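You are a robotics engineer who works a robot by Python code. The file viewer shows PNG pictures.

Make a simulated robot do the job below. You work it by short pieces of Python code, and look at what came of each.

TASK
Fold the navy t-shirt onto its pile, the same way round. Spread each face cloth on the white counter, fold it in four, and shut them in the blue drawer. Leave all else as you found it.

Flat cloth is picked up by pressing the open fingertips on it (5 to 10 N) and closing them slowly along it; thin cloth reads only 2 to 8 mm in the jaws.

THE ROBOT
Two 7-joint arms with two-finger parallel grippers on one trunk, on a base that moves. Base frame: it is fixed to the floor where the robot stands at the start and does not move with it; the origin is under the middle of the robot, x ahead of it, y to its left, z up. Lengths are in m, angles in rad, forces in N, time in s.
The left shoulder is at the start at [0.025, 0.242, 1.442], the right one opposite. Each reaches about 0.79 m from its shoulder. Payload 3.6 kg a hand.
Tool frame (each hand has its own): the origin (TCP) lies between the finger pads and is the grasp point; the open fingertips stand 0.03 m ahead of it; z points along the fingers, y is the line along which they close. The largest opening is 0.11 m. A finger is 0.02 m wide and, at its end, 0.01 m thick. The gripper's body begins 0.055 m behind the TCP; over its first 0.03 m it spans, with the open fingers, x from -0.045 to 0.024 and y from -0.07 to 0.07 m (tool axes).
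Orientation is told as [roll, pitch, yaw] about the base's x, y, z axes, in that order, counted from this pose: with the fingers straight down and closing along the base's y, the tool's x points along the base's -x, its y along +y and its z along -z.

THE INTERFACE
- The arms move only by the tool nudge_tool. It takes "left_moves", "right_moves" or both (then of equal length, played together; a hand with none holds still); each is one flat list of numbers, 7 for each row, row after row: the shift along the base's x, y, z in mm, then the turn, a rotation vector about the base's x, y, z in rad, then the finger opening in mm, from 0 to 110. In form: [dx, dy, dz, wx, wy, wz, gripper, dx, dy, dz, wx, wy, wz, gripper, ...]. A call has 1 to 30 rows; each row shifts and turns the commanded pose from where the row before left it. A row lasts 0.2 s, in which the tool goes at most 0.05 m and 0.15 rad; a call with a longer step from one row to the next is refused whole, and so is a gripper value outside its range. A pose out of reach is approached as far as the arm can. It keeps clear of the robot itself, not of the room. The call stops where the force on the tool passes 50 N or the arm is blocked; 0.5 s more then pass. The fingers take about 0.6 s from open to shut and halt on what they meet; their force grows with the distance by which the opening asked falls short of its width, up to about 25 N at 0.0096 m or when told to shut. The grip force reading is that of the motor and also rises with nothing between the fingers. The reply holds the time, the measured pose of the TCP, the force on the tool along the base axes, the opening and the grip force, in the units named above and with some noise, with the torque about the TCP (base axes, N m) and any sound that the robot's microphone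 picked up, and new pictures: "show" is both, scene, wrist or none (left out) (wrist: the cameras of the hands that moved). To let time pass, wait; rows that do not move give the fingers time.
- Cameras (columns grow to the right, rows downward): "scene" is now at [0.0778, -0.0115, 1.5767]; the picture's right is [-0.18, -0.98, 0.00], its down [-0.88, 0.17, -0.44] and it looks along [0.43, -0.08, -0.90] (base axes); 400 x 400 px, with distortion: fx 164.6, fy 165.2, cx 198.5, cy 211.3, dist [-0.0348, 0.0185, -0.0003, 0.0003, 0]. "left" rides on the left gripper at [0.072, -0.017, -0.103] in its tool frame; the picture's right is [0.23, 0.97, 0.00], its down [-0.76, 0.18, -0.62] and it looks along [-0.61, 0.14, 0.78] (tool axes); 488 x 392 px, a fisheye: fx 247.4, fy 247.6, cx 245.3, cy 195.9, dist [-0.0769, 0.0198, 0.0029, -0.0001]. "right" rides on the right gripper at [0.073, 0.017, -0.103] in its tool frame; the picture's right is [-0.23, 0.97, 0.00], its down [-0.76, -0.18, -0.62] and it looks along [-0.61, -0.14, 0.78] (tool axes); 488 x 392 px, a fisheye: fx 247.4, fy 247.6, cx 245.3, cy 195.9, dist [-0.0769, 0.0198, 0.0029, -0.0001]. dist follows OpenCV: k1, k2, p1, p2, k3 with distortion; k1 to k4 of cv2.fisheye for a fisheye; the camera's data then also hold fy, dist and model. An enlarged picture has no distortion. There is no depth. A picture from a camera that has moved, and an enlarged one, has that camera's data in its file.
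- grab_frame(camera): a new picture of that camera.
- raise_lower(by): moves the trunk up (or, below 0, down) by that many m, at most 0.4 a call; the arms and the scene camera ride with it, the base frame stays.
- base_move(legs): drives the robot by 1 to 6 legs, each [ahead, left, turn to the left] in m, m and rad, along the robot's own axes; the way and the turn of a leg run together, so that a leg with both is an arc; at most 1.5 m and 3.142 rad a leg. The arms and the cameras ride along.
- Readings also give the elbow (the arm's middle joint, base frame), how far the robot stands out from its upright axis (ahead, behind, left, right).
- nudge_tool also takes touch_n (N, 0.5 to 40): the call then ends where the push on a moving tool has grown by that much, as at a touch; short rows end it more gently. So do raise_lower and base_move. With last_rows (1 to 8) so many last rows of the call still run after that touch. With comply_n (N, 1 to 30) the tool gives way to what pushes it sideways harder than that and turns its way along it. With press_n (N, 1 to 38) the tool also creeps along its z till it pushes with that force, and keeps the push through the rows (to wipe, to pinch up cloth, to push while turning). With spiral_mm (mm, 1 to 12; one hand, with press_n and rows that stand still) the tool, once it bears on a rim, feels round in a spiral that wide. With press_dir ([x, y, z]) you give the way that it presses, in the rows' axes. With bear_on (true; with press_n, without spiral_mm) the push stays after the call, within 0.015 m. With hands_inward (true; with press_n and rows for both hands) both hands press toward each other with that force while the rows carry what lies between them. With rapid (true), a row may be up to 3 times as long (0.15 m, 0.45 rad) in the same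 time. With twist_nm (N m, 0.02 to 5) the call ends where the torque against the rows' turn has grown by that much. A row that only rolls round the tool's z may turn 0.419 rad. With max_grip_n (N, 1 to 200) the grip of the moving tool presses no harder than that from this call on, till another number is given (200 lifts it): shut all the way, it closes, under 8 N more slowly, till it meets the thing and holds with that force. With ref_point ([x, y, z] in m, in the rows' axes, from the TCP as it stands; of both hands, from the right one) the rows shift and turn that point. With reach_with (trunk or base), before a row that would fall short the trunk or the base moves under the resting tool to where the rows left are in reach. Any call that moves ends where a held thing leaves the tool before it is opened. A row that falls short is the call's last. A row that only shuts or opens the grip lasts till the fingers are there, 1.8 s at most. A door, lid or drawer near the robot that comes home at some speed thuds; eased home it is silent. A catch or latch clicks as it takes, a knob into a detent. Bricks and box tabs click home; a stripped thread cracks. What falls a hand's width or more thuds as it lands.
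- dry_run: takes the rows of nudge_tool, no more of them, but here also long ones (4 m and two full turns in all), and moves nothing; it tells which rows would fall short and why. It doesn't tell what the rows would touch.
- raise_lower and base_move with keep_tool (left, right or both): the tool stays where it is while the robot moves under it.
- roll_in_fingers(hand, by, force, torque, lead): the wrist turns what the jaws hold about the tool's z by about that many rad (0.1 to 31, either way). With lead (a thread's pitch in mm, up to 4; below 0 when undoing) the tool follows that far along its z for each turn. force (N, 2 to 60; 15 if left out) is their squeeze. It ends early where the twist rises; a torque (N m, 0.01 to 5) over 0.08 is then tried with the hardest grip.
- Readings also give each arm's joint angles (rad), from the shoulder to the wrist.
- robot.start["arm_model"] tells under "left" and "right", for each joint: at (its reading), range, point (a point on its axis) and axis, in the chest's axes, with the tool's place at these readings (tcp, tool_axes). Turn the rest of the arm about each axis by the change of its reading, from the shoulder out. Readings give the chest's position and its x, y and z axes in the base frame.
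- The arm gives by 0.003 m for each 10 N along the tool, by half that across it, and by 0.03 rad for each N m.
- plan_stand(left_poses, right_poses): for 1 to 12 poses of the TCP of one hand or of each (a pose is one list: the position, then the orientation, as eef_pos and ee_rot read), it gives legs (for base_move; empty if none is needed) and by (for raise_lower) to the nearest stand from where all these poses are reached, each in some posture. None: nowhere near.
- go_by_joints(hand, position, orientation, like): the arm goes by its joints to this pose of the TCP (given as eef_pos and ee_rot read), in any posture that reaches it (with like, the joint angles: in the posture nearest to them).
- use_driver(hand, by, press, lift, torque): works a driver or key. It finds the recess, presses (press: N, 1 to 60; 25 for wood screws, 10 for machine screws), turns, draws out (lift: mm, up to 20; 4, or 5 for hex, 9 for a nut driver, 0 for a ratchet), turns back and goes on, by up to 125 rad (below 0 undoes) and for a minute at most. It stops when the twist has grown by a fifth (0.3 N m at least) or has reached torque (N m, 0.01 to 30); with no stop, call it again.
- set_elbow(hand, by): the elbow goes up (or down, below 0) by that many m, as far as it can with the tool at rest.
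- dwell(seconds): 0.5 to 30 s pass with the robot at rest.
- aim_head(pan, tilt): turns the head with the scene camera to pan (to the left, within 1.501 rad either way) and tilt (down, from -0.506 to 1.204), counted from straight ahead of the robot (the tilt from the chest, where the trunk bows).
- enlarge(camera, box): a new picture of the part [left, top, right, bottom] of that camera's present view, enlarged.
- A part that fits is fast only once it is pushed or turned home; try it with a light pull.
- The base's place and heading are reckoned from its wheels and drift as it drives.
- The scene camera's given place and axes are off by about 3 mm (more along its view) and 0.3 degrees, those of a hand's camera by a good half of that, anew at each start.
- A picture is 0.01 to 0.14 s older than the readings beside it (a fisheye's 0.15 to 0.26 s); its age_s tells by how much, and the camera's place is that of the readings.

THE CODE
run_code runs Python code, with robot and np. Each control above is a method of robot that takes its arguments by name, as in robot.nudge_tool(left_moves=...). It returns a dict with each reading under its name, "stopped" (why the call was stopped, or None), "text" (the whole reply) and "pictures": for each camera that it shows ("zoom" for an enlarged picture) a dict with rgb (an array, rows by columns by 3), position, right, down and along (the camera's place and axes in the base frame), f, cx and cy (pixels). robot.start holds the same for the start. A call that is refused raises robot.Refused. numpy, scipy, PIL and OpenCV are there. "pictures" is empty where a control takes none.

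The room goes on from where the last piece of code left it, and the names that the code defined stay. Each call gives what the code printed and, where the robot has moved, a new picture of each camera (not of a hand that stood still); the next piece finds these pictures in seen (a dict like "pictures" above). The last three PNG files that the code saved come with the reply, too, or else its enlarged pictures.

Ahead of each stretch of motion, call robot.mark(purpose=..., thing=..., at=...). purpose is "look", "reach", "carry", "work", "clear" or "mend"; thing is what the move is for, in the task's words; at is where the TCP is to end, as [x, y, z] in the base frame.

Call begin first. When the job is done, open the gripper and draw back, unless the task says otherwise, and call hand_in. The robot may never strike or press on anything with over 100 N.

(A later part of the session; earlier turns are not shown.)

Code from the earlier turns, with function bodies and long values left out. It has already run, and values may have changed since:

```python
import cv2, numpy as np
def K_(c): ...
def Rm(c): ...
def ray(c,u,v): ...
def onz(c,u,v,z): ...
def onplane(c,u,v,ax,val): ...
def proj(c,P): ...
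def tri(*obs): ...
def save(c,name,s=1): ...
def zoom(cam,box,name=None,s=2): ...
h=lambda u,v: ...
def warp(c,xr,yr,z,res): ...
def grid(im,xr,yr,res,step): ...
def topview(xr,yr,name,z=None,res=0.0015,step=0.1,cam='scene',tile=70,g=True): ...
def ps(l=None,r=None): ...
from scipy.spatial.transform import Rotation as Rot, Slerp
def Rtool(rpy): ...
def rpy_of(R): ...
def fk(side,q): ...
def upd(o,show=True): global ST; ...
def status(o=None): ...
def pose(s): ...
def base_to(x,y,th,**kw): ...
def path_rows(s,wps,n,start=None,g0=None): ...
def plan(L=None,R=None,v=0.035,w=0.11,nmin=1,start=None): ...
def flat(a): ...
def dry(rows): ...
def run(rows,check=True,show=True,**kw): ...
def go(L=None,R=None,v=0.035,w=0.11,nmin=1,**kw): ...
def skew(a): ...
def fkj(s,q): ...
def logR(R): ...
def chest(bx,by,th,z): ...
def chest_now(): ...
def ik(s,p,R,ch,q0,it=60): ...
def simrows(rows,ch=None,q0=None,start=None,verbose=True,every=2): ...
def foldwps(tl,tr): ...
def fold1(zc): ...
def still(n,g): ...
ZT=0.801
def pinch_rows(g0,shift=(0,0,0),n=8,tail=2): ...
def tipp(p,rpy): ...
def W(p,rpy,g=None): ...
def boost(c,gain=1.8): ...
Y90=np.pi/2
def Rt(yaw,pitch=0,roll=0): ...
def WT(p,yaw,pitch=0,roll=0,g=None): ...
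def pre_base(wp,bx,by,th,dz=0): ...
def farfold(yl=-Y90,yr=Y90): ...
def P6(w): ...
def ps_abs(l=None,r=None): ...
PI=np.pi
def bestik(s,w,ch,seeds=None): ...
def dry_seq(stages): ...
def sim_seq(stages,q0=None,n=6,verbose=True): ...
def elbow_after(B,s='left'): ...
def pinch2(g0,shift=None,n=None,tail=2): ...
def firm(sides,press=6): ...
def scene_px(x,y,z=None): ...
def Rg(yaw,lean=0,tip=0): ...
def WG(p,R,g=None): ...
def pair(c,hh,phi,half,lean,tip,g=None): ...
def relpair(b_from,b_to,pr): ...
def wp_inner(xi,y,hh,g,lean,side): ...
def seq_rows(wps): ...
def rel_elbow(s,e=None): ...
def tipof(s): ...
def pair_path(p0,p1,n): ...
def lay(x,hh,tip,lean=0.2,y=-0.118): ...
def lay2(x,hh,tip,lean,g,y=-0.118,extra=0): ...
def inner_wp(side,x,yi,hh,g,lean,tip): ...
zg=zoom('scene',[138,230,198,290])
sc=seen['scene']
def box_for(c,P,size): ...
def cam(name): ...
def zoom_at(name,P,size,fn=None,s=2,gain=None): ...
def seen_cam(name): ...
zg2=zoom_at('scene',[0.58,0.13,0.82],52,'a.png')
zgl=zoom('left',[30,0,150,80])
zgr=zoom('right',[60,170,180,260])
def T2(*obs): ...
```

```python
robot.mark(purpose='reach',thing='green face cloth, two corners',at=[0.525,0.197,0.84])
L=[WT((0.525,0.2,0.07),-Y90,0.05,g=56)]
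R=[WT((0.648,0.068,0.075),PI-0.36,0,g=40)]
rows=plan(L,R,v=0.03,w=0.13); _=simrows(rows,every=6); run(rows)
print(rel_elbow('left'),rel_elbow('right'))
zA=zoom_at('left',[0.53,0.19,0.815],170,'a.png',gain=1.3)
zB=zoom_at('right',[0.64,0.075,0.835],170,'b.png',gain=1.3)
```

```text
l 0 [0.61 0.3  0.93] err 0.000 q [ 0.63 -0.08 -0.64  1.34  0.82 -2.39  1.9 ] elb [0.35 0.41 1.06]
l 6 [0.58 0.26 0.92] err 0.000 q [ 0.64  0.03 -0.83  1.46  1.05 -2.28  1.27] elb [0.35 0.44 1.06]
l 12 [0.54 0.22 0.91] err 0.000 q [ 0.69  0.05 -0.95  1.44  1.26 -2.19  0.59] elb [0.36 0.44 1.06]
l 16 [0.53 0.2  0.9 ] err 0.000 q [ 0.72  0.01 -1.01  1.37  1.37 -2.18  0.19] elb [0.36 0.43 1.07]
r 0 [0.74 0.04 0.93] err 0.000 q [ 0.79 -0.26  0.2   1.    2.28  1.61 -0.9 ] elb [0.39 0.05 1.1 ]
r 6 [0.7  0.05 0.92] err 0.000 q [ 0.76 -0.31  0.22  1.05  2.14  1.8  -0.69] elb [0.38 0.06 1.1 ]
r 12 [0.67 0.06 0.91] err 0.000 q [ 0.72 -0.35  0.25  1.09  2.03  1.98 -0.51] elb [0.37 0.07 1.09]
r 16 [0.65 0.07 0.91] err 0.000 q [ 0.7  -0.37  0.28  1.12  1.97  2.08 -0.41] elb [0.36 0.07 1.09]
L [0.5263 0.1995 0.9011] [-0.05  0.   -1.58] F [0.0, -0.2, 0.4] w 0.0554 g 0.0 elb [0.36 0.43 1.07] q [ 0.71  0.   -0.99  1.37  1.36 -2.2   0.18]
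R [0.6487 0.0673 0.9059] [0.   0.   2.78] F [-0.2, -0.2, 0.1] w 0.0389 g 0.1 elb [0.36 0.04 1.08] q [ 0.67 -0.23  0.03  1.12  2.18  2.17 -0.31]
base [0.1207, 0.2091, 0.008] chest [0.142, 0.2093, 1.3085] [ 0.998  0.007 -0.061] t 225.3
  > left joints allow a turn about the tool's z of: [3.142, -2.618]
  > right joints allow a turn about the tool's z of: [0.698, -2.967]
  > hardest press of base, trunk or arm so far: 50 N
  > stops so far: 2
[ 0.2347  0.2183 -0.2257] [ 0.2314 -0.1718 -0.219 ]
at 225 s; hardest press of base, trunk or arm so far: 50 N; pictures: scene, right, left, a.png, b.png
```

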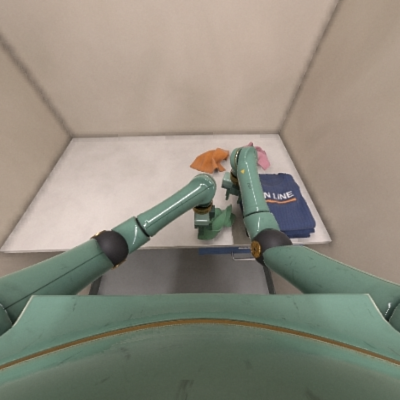

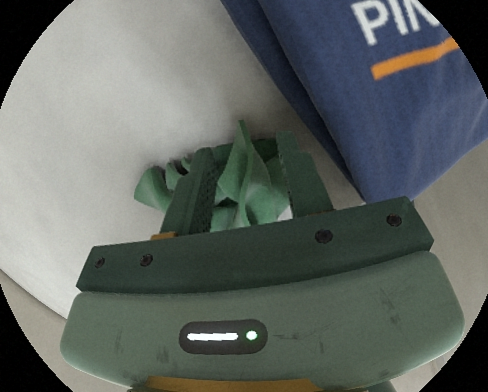

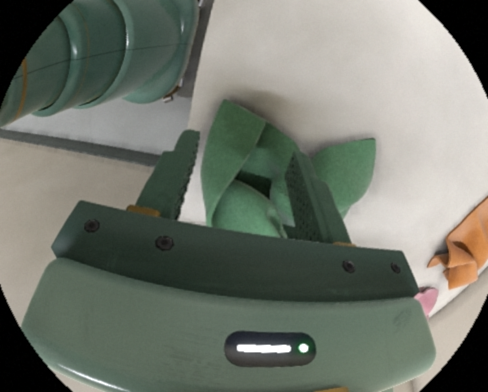

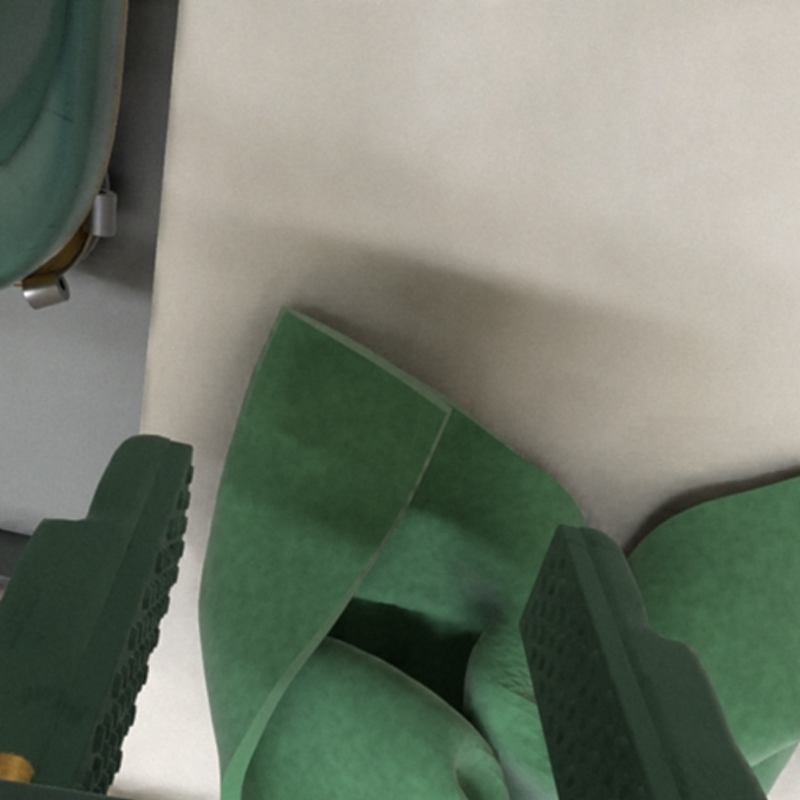

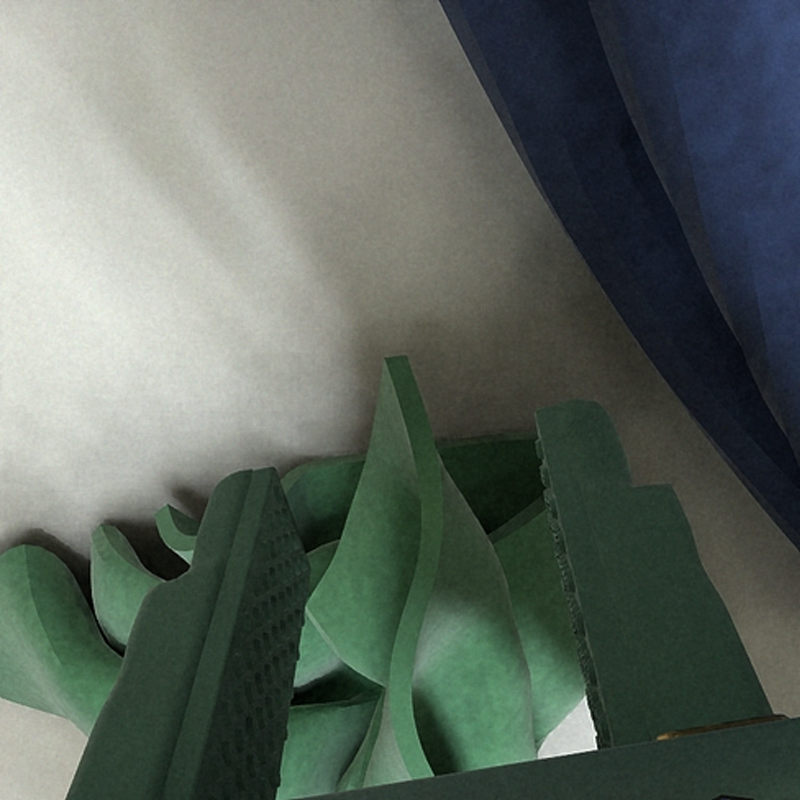

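```python
print('B',T2((zg2,622,141,2),(zB,397,357,1.64)))
print('B e1',T2((zg2,560,185,2),(zB,430,490,1.64)),T2((zg2,545,215,2),(zB,422,570,1.64)))
print('low',T2((zg2,462,240,2),(zB,308,610,1.64)))
print('A',T2((zg2,123,528,2),(zA,449,411,1.64)),'A fold',T2((zg2,103,674,2),(zA,287,310,1.64)))
print('A edge',T2((zg2,200,535,2),(zA,395,525,1.64)),T2((zg2,290,542,2),(zA,335,625,1.64)))
print('lower',T2((zg2,180,440,2),(zA,560,482,1.64)))
```

```text
B (array([0.6586, 0.0636, 0.8394]), [0.0008, 0.0008])
B e1 (array([0.637 , 0.0784, 0.8436]), [0.0058, 0.0058]) (array([0.6243, 0.0864, 0.8481]), [0.0038, 0.0038])
low (array([0.6231, 0.1125, 0.8391]), [0.0002, 0.0002])
A (array([0.5358, 0.2096, 0.8294]), [0.0007, 0.0007]) A fold (array([0.5011, 0.2149, 0.8099]), [0.0006, 0.0006])
A edge (array([0.5301, 0.1886, 0.8383]), [0.0014, 0.0014]) (array([0.5238, 0.1657, 0.8448]), [0.0001, 0.0001])
lower (array([0.5659, 0.1951, 0.8198]), [0.0019, 0.0019])
at 225 s; hardest press of base, trunk or arm so far: 50 N; pictures: none, as the robot has not moved
```

```python
L=[WT((0.520,0.198,0.045),-Y90,0.12,g=52),WT((0.520,0.198,0.015),-Y90,0.15,g=50)]
R=[WT((0.648,0.071,0.05),PI-0.5,0,g=38),WT((0.647,0.072,0.018),PI-0.55,0,g=38)]
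go(L,R,v=0.018,show=False)
def close_rows(g0,n=4,tail=2):
    a=still(n+tail,0); a[:n,6]=np.r_[np.linspace(g0,14,n)[1:],0]; return a
run({'left':close_rows(50,5),'right':close_rows(38,5)},check=False)
zA=zoom('left',[160,70,340,240]); save(boost(zA,1.4),'a.png',1.64)
zB=zoom('right',[150,70,330,240]); save(boost(zB,1.4),'b.png',1.64)
```

```text
L [0.5245 0.1982 0.8456] [-0.15  0.   -1.57] F [-0.3, -0.3, 0.5] w 0.0032 g 9.7 elb [0.36 0.41 1.07] q [ 0.71 -0.06 -1.    1.1   1.28 -2.   -0.02]
R [0.6467 0.0726 0.8494] [-0.01 -0.    2.59] F [-0.1, -0.4, -0.3] w 0.003 g 24.5 elb [0.36 0.05 1.08] q [ 0.68 -0.28  0.16  0.93  2.24  1.86  0.  ]
base [0.1207, 0.2091, 0.008] chest [0.1419, 0.2094, 1.3085] [ 0.998  0.007 -0.061] t 238.4
  > left joints allow a turn about the tool's z of: [2.967, -2.618]
  > right joints allow a turn about the tool's z of: [0.698, -3.316]
  > hardest press of base, trunk or arm so far: 50 N
  > stops so far: 2
at 238 s; hardest press of base, trunk or arm so far: 50 N; pictures: scene, right, left, a.png, b.png
```

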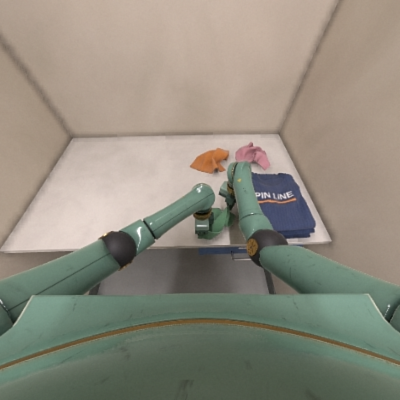

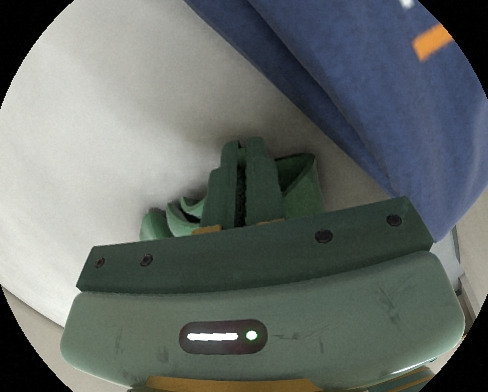

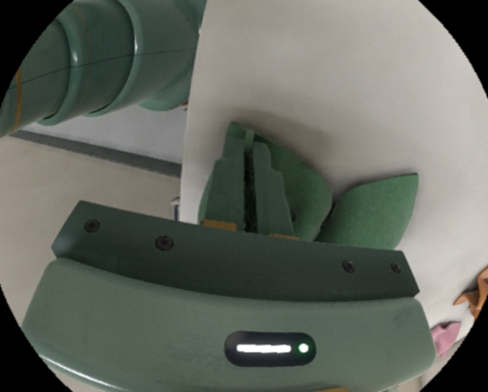

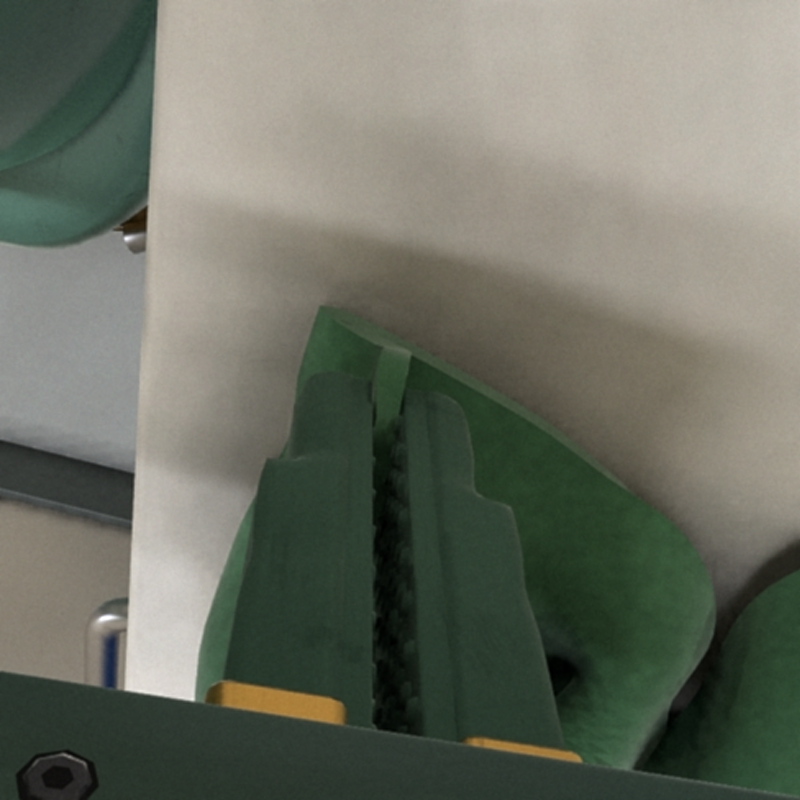

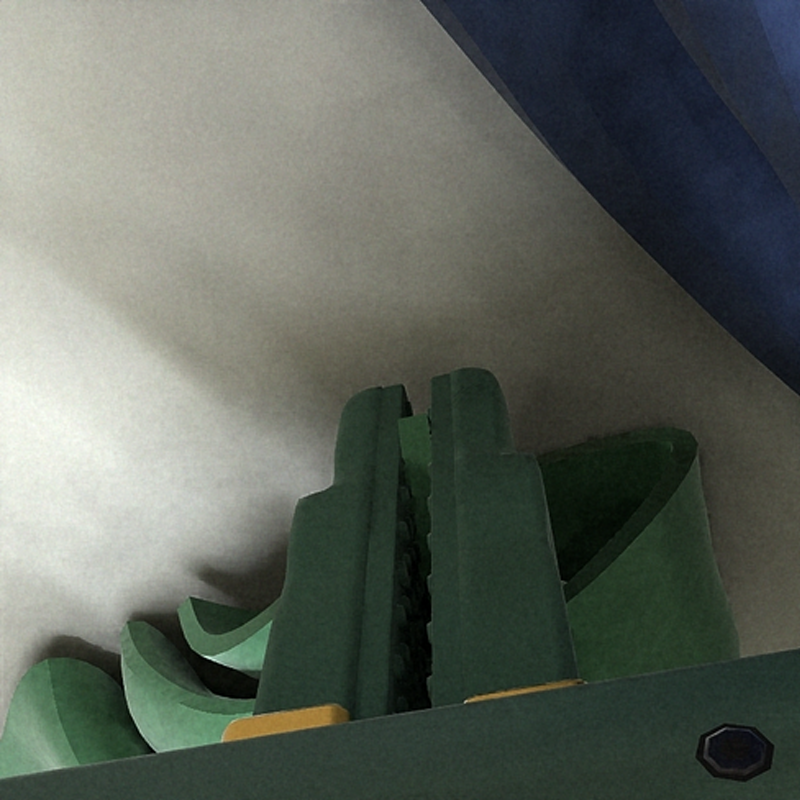

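```python
robot.mark(purpose='work',thing='green face cloth, spread',at=[0.42,0.37,0.93])
L=[WT((0.52,0.225,0.08),-Y90,0.0,g=0),WT((0.50,0.31,0.15),-Y90,-0.25),WT((0.46,0.355,0.15),-Y90,-0.3),WT((0.425,0.365,0.11),-Y90,-0.2)]
R=[WT((0.635,0.08,0.085),2.45,-0.05,g=0),WT((0.565,0.115,0.15),1.95,-0.25),WT((0.47,0.13,0.15),1.62,-0.3),WT((0.425,0.13,0.11),Y90,-0.2)]
for a,b in zip(L,R): print(np.linalg.norm((a[0]+0.03*a[1][:,2])-(b[0]+0.03*b[1][:,2])))
rows=plan(L,R,v=0.028,w=0.12); _=simrows(rows,every=4); run(rows)
print(rel_elbow('left'),rel_elbow('right'))
z=zoom('scene',[135,215,265,320]); save(boost(z,1.3),'a.png',2)
```

```text
0.18513508581573618
0.20554804791094464
0.22522211259110414
0.235
l 0 [0.52 0.2  0.86] err 0.000 q [ 0.7  -0.02 -1.    1.21  1.3  -2.06  0.04] elb [0.36 0.42 1.07]
l 4 [0.51 0.27 0.96] err 0.000 q [ 0.66  0.24 -0.97  1.84  1.47 -2.41  0.41] elb [0.35 0.5  1.06]
l 8 [0.47 0.34 0.98] err 0.000 q [ 0.54  0.51 -0.93  2.22  1.4  -2.41  0.45] elb [0.3  0.58 1.06]
l 12 [0.42 0.36 0.94] err 0.000 q [ 0.37  0.63 -0.93  2.3   1.28 -2.27  0.37] elb [0.26 0.62 1.06]
r 0 [0.65 0.07 0.87] err 0.000 q [ 0.66 -0.28  0.14  1.02  2.21  1.93 -0.01] elb [0.36 0.05 1.07]
r 4 [0.6  0.1  0.96] err 0.000 q [ 0.46 -0.37 -0.01  1.59  1.91  2.35  0.07] elb [0.3  0.08 1.05]
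r 8 [0.51 0.13 0.98] err 0.000 q [ 0.11 -0.37 -0.3   2.05  1.76  2.44  0.52] elb [0.2  0.09 1.02]
r 12 [0.42 0.13 0.94] err 0.000 q [-0.18 -0.32 -0.42  2.19  1.8   2.36  0.84] elb [0.12 0.08 1.02]
L [0.4186 0.3646 0.9405] [ 0.2  -0.01 -1.57] F [-0.1, -0.6, 0.4] w 0.0032 g 9.9 elb [0.26 0.62 1.06] q [ 0.37  0.64 -0.94  2.31  1.27 -2.25  0.37]
R [0.4193 0.1302 0.9403] [-0.2   0.    1.57] F [-0.3, -0.1, -0.3] w 0.003 g 25.1 elb [ 0.16 -0.    1.  ] q [-0.03 -0.05 -0.58  2.19  1.88  2.58  1.  ]
base [0.1207, 0.2091, 0.008] chest [0.1418, 0.2095, 1.3083] [ 0.998  0.007 -0.061] t 241.5
  > left joints allow a turn about the tool's z of: [3.491, -3.316]
  > right joints allow a turn about the tool's z of: [0.0, -5.061]
  > hardest press of base, trunk or arm so far: 50 N
  > stops so far: 2
[ 0.1319  0.4087 -0.2398] [ 0.0347 -0.2107 -0.3106]
at 242 s; hardest press of base, trunk or arm so far: 50 N; pictures: scene, right, left, a.png
```

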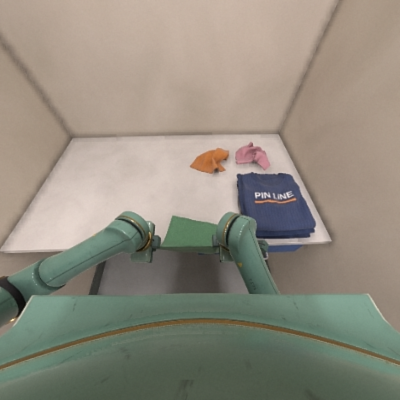

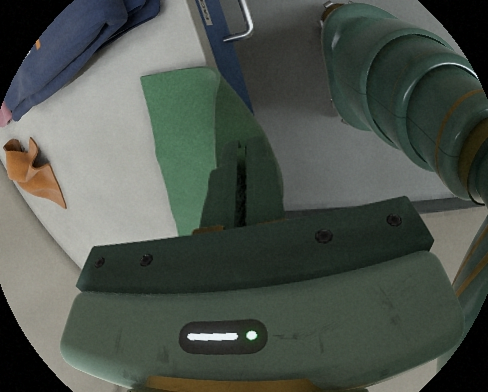

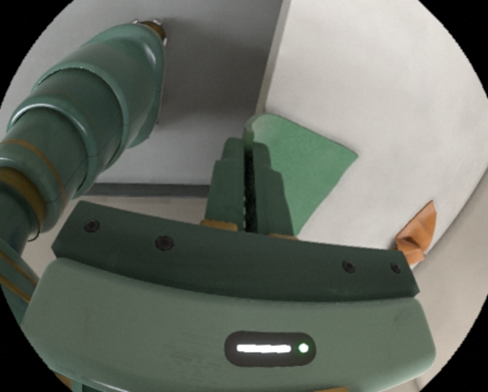

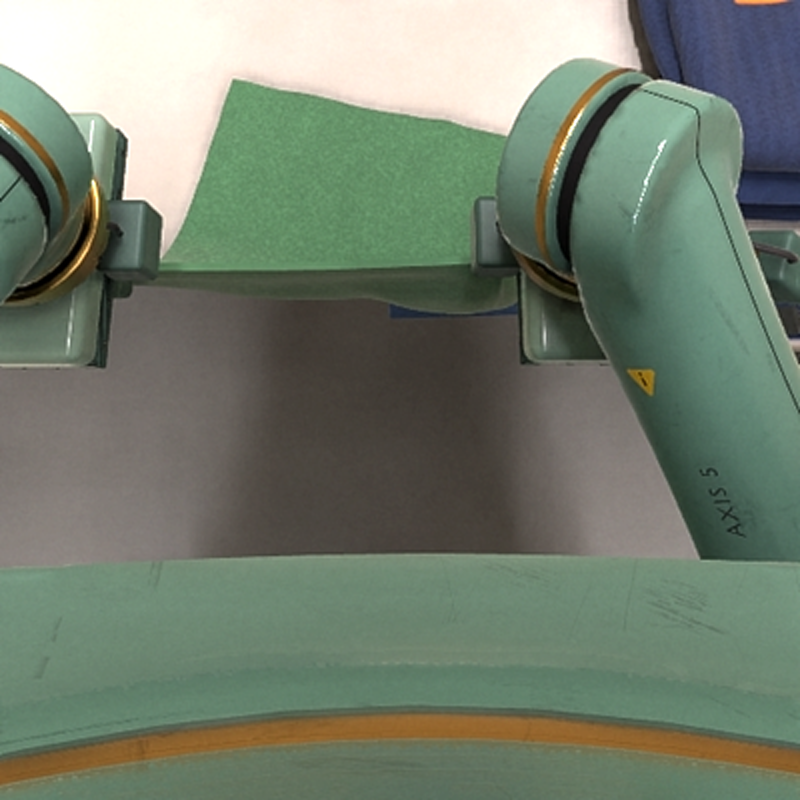

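```python
print(onz(z,233/2,80/2,ZT+.003),onz(seen['right'],140,76,ZT+.003),onz(seen['left'],358,156,ZT+.003))
def two(x,yc,hh,pitch,half=0.1165,g=None,yl=-Y90,yr=Y90): return WT((x,yc+half,hh),yl,pitch,g=g),WT((x,yc-half,hh),yr,pitch,g=g)
w=[two(0.50,0.235,0.20,-0.5),two(0.62,0.22,0.272,-0.75),two(0.74,0.215,0.278,-0.8),two(0.775,0.215,0.265,-0.8),two(0.755,0.215,0.235,-0.8),two(0.63,0.215,0.10,-0.75),two(0.522,0.215,0.012,-0.7)]
rows=plan([a[0] for a in w],[a[1] for a in w],v=0.028,w=0.1); _=simrows(rows,every=5); print(len(rows['left']),dry(rows))
```

```text
[0.6182 0.3315 0.804 ] [0.5574 0.0675 0.804 ] [0.6209 0.3263 0.804 ]
l 0 [0.43 0.36 0.95] err 0.000 q [ 0.39  0.63 -0.94  2.33  1.28 -2.28  0.39] elb [0.26 0.62 1.06]
l 5 [0.52 0.35 1.06] err 0.000 q [ 0.64  0.52 -0.89  2.33  1.26 -2.42  0.41] elb [0.33 0.59 1.08]
l 10 [0.65 0.33 1.1 ] err 0.000 q [ 0.86  0.43 -0.88  1.96  0.96 -2.    0.03] elb [0.38 0.56 1.12]
l 15 [0.73 0.33 1.06] err 0.000 q [ 0.95  0.35 -0.95  1.55  0.76 -1.58 -0.21] elb [0.4  0.54 1.13]
l 20 [0.64 0.33 0.95] err 0.000 q [ 0.68  0.45 -1.05  1.75  0.55 -1.53 -0.05] elb [0.34 0.57 1.08]
l 25 [0.54 0.33 0.86] err 0.000 q [ 0.43  0.51 -1.16  1.83  0.29 -1.46  0.11] elb [0.27 0.58 1.05]
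l 27 [0.5  0.33 0.84] err 0.000 q [ 0.36  0.53 -1.2   1.84  0.2  -1.44  0.16] elb [0.25 0.58 1.04]
r 0 [0.43 0.13 0.95] err 0.000 q [-0.01 -0.04 -0.59  2.22  1.85  2.6   0.97] elb [ 0.17 -0.    1.  ]
r 5 [0.52 0.11 1.06] err 0.000 q [ 0.25 -0.07 -0.52  2.28  1.85  2.54  0.93] elb [0.24 0.   1.01]
r 10 [0.65 0.1  1.1 ] err 0.000 q [ 0.5  -0.13 -0.33  1.95  2.21  2.06  1.14] elb [0.32 0.02 1.04]
r 15 [0.73 0.1  1.06] err 0.000 q [ 0.61 -0.19 -0.2   1.55  2.42  1.61  1.3 ] elb [0.35 0.03 1.06]
r 20 [0.64 0.1  0.95] err 0.000 q [ 0.23 -0.17 -0.25  1.75  2.42  1.43  1.39] elb [0.24 0.03 1.01]
r 25 [0.54 0.1  0.86] err 0.000 q [-0.13 -0.15 -0.29  1.83  2.44  1.17  1.55] elb [0.13 0.02 1.  ]
r 27 [0.5  0.1  0.84] err 0.000 q [-0.22 -0.14 -0.3   1.83  2.43  1.07  1.61] elb [0.1  0.02 1.  ]
28 every row is in reach
at 242 s; hardest press of base, trunk or arm so far: 50 N; pictures: scene
```

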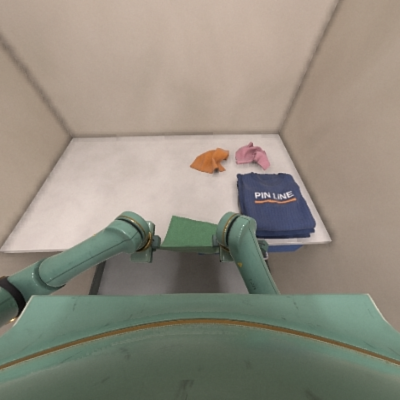

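```python
w=[two(0.50,0.235,0.205,-0.5),two(0.62,0.22,0.282,-0.75),two(0.74,0.215,0.288,-0.8),two(0.785,0.215,0.275,-0.8),two(0.765,0.215,0.245,-0.8),two(0.635,0.215,0.105,-0.75),two(0.522,0.215,0.013,-0.7)]
go([a[0] for a in w],[a[1] for a in w],v=0.028,w=0.1)
T=topview((0.4,0.95),(-0.05,0.55),'a.png',res=0.0007,tile=70,step=0.05)
```

```text
L [0.5027 0.3316 0.8367] [ 0.7   0.   -1.56] F [0.0, -0.5, 0.7] w 0.0032 g 9.6 elb [0.25 0.58 1.04] q [ 0.35  0.52 -1.19  1.83  0.21 -1.45  0.15]
R [0.5026 0.0985 0.8372] [-0.7  -0.    1.57] F [0.1, -0.1, -0.4] w 0.003 g 25.0 elb [ 0.11 -0.01  1.  ] q [-0.19 -0.05 -0.38  1.83  2.42  1.12  1.71]
base [0.1207, 0.2091, 0.008] chest [0.1415, 0.2095, 1.3091] [ 0.998  0.007 -0.061] t 248.1
  > left joints allow a turn about the tool's z of: [4.189, -2.618]
  > right joints allow a turn about the tool's z of: [0.0, -6.283]
  > hardest press of base, trunk or arm so far: 50 N
  > stops so far: 2
at 248 s; hardest press of base, trunk or arm so far: 50 N; pictures: scene, right, left, a.png
```

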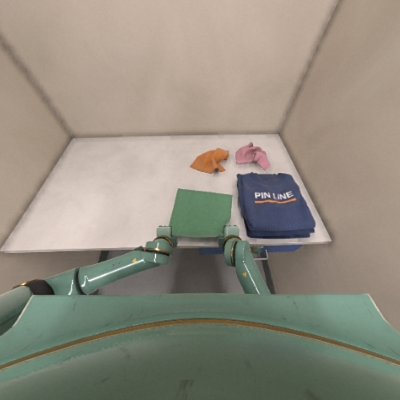

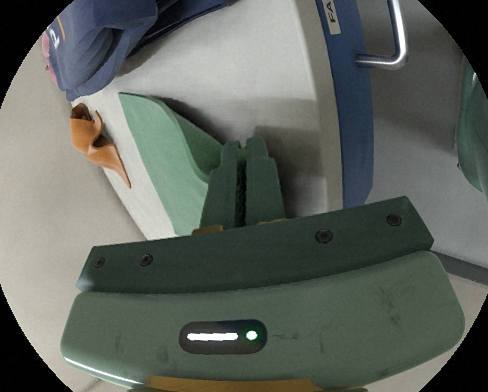

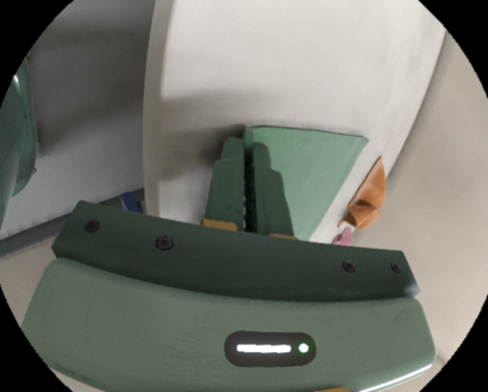

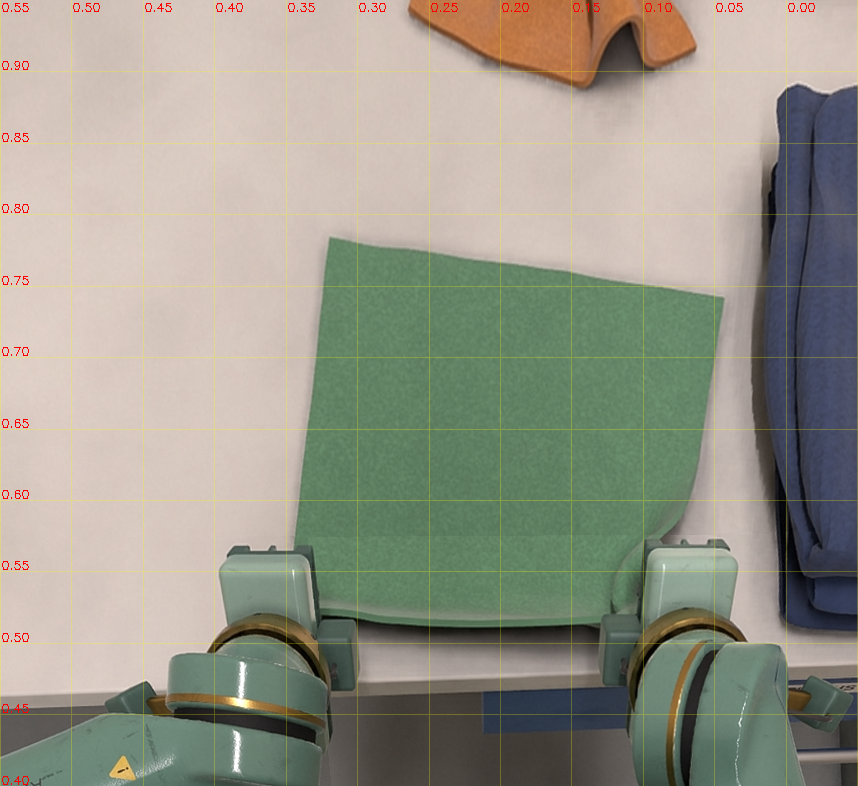

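```python
robot.mark(purpose='clear',thing='green face cloth, spread',at=[0.47,0.33,0.88])
L=[WT((0.517,0.332,0.019),-Y90,-0.68,g=18),WT((0.492,0.334,0.036),-Y90,-0.6,g=22),WT((0.50,0.336,0.075),-Y90,-0.45,g=30)]
R=[WT((0.512,0.095,0.019),Y90,-0.68,g=18),WT((0.487,0.088,0.036),Y90,-0.6,g=22),WT((0.50,0.08,0.075),Y90,-0.45,g=30)]
go(L,R,v=0.012,w=0.06)
T=topview((0.4,0.95),(-0.05,0.55),'a.png',res=0.0007,tile=70,step=0.05)
```

```text
L [0.4869 0.3356 0.9039] [ 0.45  0.   -1.58] F [-0.1, -0.2, 0.6] w 0.0297 g 0.1 elb [0.26 0.59 1.05] q [ 0.39  0.53 -1.02  2.07  0.77 -1.89  0.11]
R [0.4876 0.0797 0.9032] [-0.45 -0.    1.57] F [-0.2, -0.2, -0.5] w 0.0289 g 0.0 elb [ 0.14 -0.02  1.  ] q [-0.09 -0.02 -0.37  2.08  2.34  1.84  1.3 ]
base [0.1207, 0.2091, 0.008] chest [0.1413, 0.2094, 1.3089] [ 0.998  0.007 -0.061] t 250.3
  > left joints allow a turn about the tool's z of: [4.014, -2.443]
  > right joints allow a turn about the tool's z of: [0.0, -5.236]
  > hardest press of base, trunk or arm so far: 50 N
  > stops so far: 2
at 250 s; hardest press of base, trunk or arm so far: 50 N; pictures: scene, right, left, a.png
```

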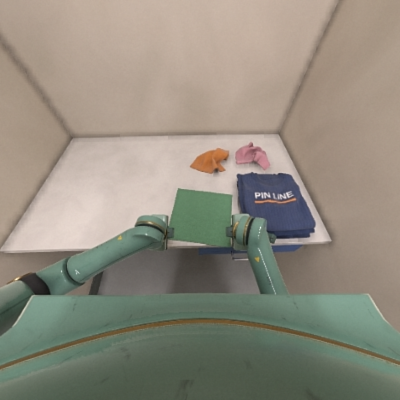

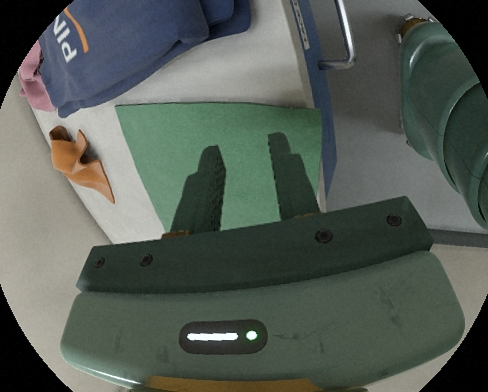

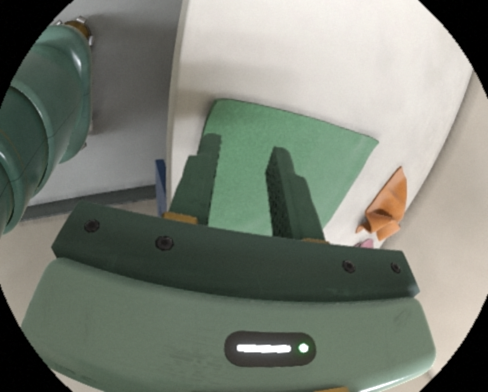

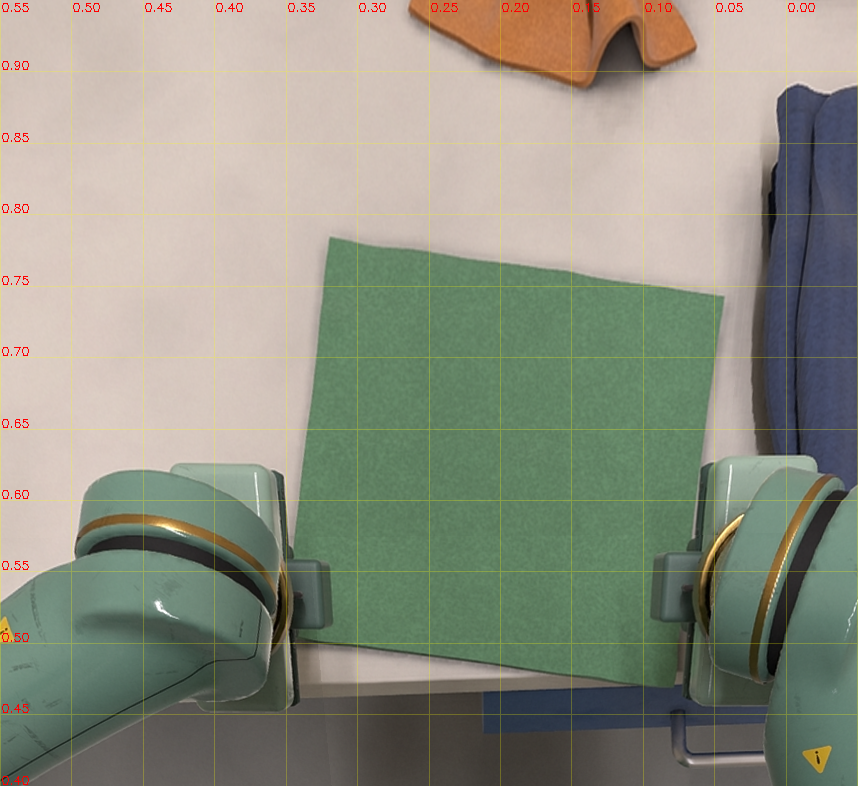

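```python
import inspect
status()
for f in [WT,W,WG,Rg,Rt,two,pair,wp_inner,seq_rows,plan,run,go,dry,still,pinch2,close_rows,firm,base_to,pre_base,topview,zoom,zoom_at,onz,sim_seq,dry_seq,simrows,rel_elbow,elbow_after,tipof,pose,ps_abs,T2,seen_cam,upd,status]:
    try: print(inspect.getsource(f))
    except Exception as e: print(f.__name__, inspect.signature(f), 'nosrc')
```

```text
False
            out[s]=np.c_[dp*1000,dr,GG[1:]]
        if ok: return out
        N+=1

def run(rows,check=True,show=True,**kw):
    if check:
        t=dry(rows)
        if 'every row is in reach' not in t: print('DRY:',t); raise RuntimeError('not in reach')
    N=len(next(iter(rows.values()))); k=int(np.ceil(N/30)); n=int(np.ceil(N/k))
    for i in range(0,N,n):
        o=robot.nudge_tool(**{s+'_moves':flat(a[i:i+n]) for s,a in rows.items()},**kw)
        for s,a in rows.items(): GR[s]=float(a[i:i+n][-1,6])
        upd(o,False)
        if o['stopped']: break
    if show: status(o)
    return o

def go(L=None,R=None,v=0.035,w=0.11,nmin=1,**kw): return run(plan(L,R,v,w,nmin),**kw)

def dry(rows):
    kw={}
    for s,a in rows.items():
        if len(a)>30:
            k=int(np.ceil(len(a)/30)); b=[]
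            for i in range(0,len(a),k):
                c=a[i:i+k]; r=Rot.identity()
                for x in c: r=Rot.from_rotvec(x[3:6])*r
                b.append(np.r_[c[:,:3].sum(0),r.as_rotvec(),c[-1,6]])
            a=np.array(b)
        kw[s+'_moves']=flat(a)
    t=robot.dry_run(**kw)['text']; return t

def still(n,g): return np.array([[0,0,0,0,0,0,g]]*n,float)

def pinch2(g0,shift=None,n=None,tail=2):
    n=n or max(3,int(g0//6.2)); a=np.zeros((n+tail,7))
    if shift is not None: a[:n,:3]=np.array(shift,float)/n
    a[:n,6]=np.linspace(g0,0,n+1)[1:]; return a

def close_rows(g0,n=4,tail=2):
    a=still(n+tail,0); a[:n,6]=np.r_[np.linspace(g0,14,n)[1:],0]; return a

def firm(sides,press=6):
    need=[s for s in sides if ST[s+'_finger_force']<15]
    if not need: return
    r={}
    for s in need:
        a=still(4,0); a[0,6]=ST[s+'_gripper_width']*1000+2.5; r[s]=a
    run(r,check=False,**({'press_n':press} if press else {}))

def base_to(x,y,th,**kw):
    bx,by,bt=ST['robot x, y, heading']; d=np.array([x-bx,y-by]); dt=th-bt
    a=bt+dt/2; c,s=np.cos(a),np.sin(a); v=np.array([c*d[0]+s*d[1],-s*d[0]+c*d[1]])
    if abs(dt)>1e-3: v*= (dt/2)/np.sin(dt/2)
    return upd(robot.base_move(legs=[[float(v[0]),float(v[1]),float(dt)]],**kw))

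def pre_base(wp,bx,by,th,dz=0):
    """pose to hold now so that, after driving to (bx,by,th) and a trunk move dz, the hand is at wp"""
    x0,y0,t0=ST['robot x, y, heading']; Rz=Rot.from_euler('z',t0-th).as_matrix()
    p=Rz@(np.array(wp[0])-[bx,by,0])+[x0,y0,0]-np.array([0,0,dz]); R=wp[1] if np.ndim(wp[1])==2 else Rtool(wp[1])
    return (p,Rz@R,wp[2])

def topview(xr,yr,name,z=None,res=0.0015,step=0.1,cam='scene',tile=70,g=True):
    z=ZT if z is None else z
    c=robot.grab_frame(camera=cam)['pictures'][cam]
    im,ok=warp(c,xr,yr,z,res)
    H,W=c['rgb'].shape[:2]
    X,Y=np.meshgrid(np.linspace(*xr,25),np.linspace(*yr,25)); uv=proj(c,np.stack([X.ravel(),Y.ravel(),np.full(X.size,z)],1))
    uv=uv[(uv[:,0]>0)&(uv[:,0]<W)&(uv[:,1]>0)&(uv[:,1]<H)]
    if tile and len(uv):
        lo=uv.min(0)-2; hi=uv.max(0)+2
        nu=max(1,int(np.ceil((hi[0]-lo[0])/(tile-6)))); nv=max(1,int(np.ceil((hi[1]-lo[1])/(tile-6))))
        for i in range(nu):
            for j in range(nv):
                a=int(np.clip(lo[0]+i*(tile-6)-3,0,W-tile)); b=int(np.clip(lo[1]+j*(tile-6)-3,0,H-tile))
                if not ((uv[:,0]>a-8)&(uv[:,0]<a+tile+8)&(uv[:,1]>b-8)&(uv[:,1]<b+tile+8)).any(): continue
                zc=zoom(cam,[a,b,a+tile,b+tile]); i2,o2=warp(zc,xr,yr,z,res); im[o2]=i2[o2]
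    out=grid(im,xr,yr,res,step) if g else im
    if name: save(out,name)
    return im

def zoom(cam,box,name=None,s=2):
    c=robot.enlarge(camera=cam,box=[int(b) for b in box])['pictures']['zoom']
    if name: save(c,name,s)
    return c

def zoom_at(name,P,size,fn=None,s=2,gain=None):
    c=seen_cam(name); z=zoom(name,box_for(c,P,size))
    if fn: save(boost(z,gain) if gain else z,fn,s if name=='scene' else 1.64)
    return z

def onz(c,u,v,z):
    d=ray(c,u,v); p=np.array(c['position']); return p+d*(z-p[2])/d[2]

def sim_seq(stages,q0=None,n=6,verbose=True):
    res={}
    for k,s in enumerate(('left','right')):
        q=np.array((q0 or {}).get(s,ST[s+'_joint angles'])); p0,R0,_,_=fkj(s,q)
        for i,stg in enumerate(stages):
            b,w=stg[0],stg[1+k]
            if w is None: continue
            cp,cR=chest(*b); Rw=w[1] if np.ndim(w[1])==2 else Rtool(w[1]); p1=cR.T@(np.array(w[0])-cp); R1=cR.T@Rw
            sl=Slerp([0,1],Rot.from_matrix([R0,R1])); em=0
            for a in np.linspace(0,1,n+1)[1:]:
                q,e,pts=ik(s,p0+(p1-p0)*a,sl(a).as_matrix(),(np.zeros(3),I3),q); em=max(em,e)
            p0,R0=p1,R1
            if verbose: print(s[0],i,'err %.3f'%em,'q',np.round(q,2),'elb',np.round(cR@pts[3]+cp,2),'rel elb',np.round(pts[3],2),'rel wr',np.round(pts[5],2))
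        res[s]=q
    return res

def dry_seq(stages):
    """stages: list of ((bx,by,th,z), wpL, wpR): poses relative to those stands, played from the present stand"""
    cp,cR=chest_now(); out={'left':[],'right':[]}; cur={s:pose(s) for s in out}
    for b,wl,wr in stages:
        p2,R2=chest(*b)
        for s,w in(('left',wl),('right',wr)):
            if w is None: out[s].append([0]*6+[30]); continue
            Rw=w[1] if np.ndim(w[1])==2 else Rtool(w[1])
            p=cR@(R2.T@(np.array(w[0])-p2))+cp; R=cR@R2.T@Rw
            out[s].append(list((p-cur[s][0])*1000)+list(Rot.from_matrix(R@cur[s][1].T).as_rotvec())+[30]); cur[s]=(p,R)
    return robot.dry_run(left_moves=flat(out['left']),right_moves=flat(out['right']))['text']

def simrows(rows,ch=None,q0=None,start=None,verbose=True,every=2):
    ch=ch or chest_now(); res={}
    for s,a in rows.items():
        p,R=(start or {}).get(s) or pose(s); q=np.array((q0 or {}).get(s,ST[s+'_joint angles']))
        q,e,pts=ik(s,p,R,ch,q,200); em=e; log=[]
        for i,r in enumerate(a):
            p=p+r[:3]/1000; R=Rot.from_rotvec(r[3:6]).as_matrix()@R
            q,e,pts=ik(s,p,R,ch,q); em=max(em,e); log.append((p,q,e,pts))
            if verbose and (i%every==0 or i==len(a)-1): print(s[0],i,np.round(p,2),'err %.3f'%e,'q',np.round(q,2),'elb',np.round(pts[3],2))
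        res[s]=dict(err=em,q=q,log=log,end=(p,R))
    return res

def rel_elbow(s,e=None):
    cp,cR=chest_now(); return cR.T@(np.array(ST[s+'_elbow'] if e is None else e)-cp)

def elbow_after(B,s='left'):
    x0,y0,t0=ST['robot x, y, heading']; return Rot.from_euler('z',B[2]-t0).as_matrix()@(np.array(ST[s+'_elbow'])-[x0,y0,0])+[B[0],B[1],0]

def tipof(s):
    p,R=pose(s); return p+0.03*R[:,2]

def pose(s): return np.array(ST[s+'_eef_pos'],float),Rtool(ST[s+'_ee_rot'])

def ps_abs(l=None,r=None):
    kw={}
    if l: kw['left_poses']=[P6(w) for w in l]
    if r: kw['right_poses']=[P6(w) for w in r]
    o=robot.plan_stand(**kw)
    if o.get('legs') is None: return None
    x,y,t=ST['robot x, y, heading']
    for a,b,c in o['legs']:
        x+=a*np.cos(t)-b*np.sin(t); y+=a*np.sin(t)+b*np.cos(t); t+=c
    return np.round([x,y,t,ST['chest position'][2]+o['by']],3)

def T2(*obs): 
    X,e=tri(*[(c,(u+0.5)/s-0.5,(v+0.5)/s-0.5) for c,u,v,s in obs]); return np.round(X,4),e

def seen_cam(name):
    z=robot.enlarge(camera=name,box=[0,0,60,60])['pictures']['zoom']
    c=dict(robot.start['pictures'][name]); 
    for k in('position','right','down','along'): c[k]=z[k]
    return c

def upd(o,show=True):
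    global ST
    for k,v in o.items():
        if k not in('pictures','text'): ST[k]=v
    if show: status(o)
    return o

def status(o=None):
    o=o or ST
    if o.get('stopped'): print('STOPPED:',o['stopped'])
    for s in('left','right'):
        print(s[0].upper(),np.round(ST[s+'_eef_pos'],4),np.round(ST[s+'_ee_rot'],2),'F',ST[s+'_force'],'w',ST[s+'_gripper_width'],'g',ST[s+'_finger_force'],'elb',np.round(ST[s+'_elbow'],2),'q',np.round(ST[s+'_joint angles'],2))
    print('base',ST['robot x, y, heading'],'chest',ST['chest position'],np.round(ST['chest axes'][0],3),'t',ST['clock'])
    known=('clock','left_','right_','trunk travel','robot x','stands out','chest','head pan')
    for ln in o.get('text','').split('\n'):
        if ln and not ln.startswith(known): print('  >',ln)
at 250 s; hardest press of base, trunk or arm so far: 50 N; pictures: none, as the robot has not moved
```

```python
status()
topview((0.4,1.25),(-0.35,0.85),'a.png',res=0.0015)
c=robot.grab_frame(camera='scene')['pictures']['scene']; save(c,'b.png',2)
```

```text
L [0.4869 0.3356 0.9039] [ 0.45  0.   -1.58] F [-0.1, -0.2, 0.6] w 0.0297 g 0.1 elb [0.26 0.59 1.05] q [ 0.39  0.53 -1.02  2.07  0.77 -1.89  0.11]
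R [0.4876 0.0797 0.9032] [-0.45 -0.    1.57] F [-0.2, -0.2, -0.5] w 0.0289 g 0.0 elb [ 0.14 -0.02  1.  ] q [-0.09 -0.02 -0.37  2.08  2.34  1.84  1.3 ]
base [0.1207, 0.2091, 0.008] chest [0.1413, 0.2094, 1.3089] [ 0.998  0.007 -0.061] t 250.3
at 250 s; hardest press of base, trunk or arm so far: 50 N; pictures: a.png, b.png
```

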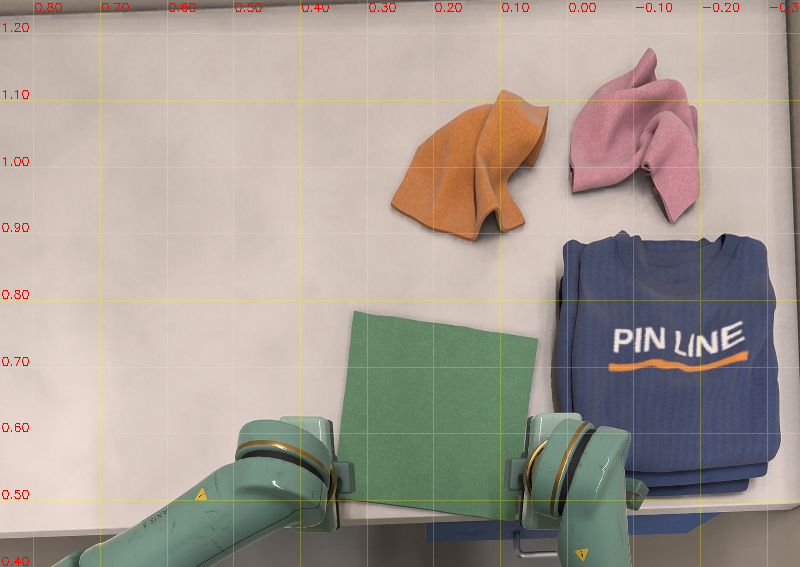

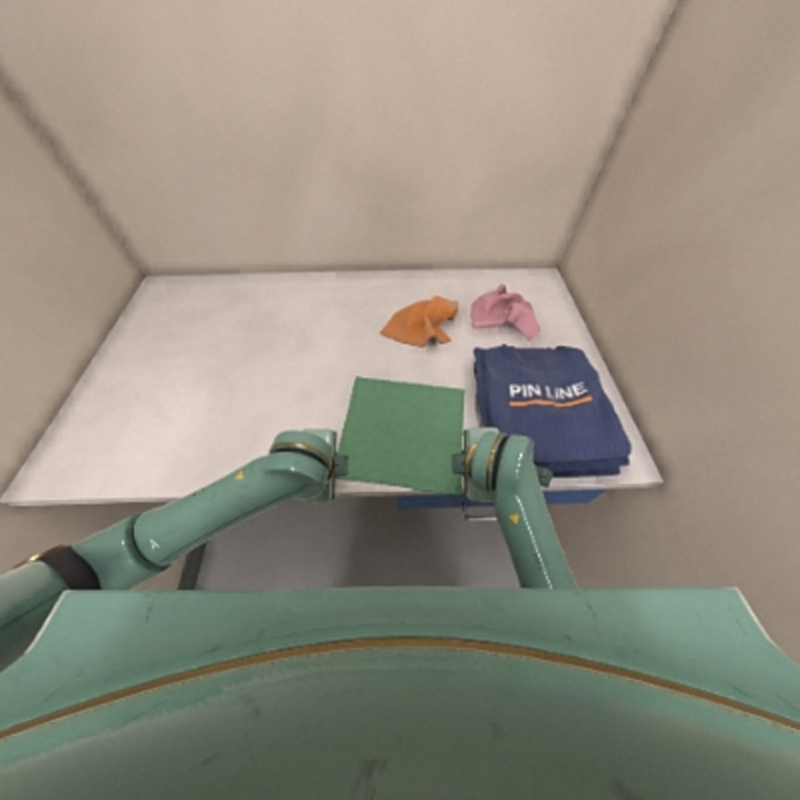

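```python
im=topview((0.44,0.84),(0.0,0.40),'a.png',res=0.0005,step=0.05,z=ZT+0.003)
def fold1(FL,FR,g=32,ins=0.022,din=0.006,side=0.278):
    FL=np.array(FL);FR=np.array(FR); v=(FL-FR)/np.linalg.norm(FL-FR); u=np.array([v[1],-v[0]]); a=np.arctan2(u[1],u[0])
    cL=FL-v*ins-u*(din+g/2000); cR=FR+v*ins-u*(din+g/2000)
    def wp(d,h,pitch,gg=None,dv=0):
        out=[]
        for c,yaw,sg in((cL,-Y90,-1),(cR,Y90,1)):
            R=Rot.from_euler('z',a).as_matrix()@Rt(yaw,pitch)
            out.append(WG([*(c-u*d+sg*v*dv),h],R,gg))
        return out
    return wp,u,v,a
wp,u,v,a=fold1((0.783,0.319),(0.742,0.044))
print(u,v,a)
for bx in(0.14,0.18,0.22):
  for z in(1.22,1.26,1.31):
    B=(bx,0.209,0.0,z)
    st=[(B,*wp(0,0.03,0)),(B,*wp(0,0,0)),(B,*wp(0.095,0.10,-0.35)),(B,*wp(0.2,0.015,-0.7)),(B,*wp(0.24,0.06,-0.6))]
    print(B,dry_seq(st)[:260].replace('\n',' '))
```

```text
[ 0.9891 -0.1475] [0.1475 0.9891] -0.14800074279317313
(0.14, 0.209, 0.0, 1.22) left hand would fall short: row 2 (row 2: the arm is stretched; short by 0.011 m and 0.0 rad; another posture of the arm reaches the last pose; with reach_with the robot looks for a place from which the rows are in reach)
(0.14, 0.209, 0.0, 1.26) left hand would fall short: row 1, 2 (row 1: the arm is stretched; short by 0.015 m and 0.035 rad; another posture of the arm reaches the last pose; with reach_with the robot looks for a place from which the rows are in reach)
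(0.14, 0.209, 0.0, 1.31) left hand would fall short: row 1, 2 (row 1: the arm is stretched; short by 0.038 m and 0.07 rad; another posture of the arm reaches the last pose; with reach_with the robot looks for a place from which the rows are in reach) right hand would fall short: row 1
(0.18, 0.209, 0.0, 1.22) right hand would fall short: row 5 (row 5: the arm would meet the robot's body; short by 0.046 m and 0.087 rad; the last pose is in reach with the trunk moved by 0.1 m; with reach_with the robot looks for a place from which the rows are in reach)
(0.18, 0.209, 0.0, 1.26) right hand would fall short: row 5 (row 5: the arm would meet the robot's body; short by 0.03 m and 0.052 rad; the last pose is in reach with the trunk moved by 0.05 m; with reach_with the robot looks for a place from which the rows are in reach)
(0.18, 0.209, 0.0, 1.31) left hand would fall short: row 1, 2 (row 1: the arm is stretched; short by 0.009 m and 0.017 rad; another posture of the arm reaches the last pose; with reach_with the robot looks for a place from which the rows are in reach)
(0.22, 0.209, 0.0, 1.22) left hand would fall short: row 5 (row 5: joint 4 at its end (1 is at the shoulder); short by 0.018 m and 0.035 rad; the last pose is in reach with the trunk moved by 0.05 m; with reach_with the robot looks for a place from which the rows are in reach) right h
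(0.22, 0.209, 0.0, 1.26) right hand would fall short: row 5 (row 5: the arm would meet the robot's body; short by 0.058 m and 0.105 rad; the last pose is in reach with the trunk moved by 0.1 m; with reach_with the robot looks for a place from which the rows are in reach)
(0.22, 0.209, 0.0, 1.31) right hand would fall short: row 5 (row 5: the arm would meet the robot's body; short by 0.029 m and 0.052 rad; the last pose is in reach with the trunk moved by 0.05 m; with reach_with the robot looks for a place from which the rows are in reach)
at 250 s; hardest press of base, trunk or arm so far: 50 N; pictures: scene, a.png
```

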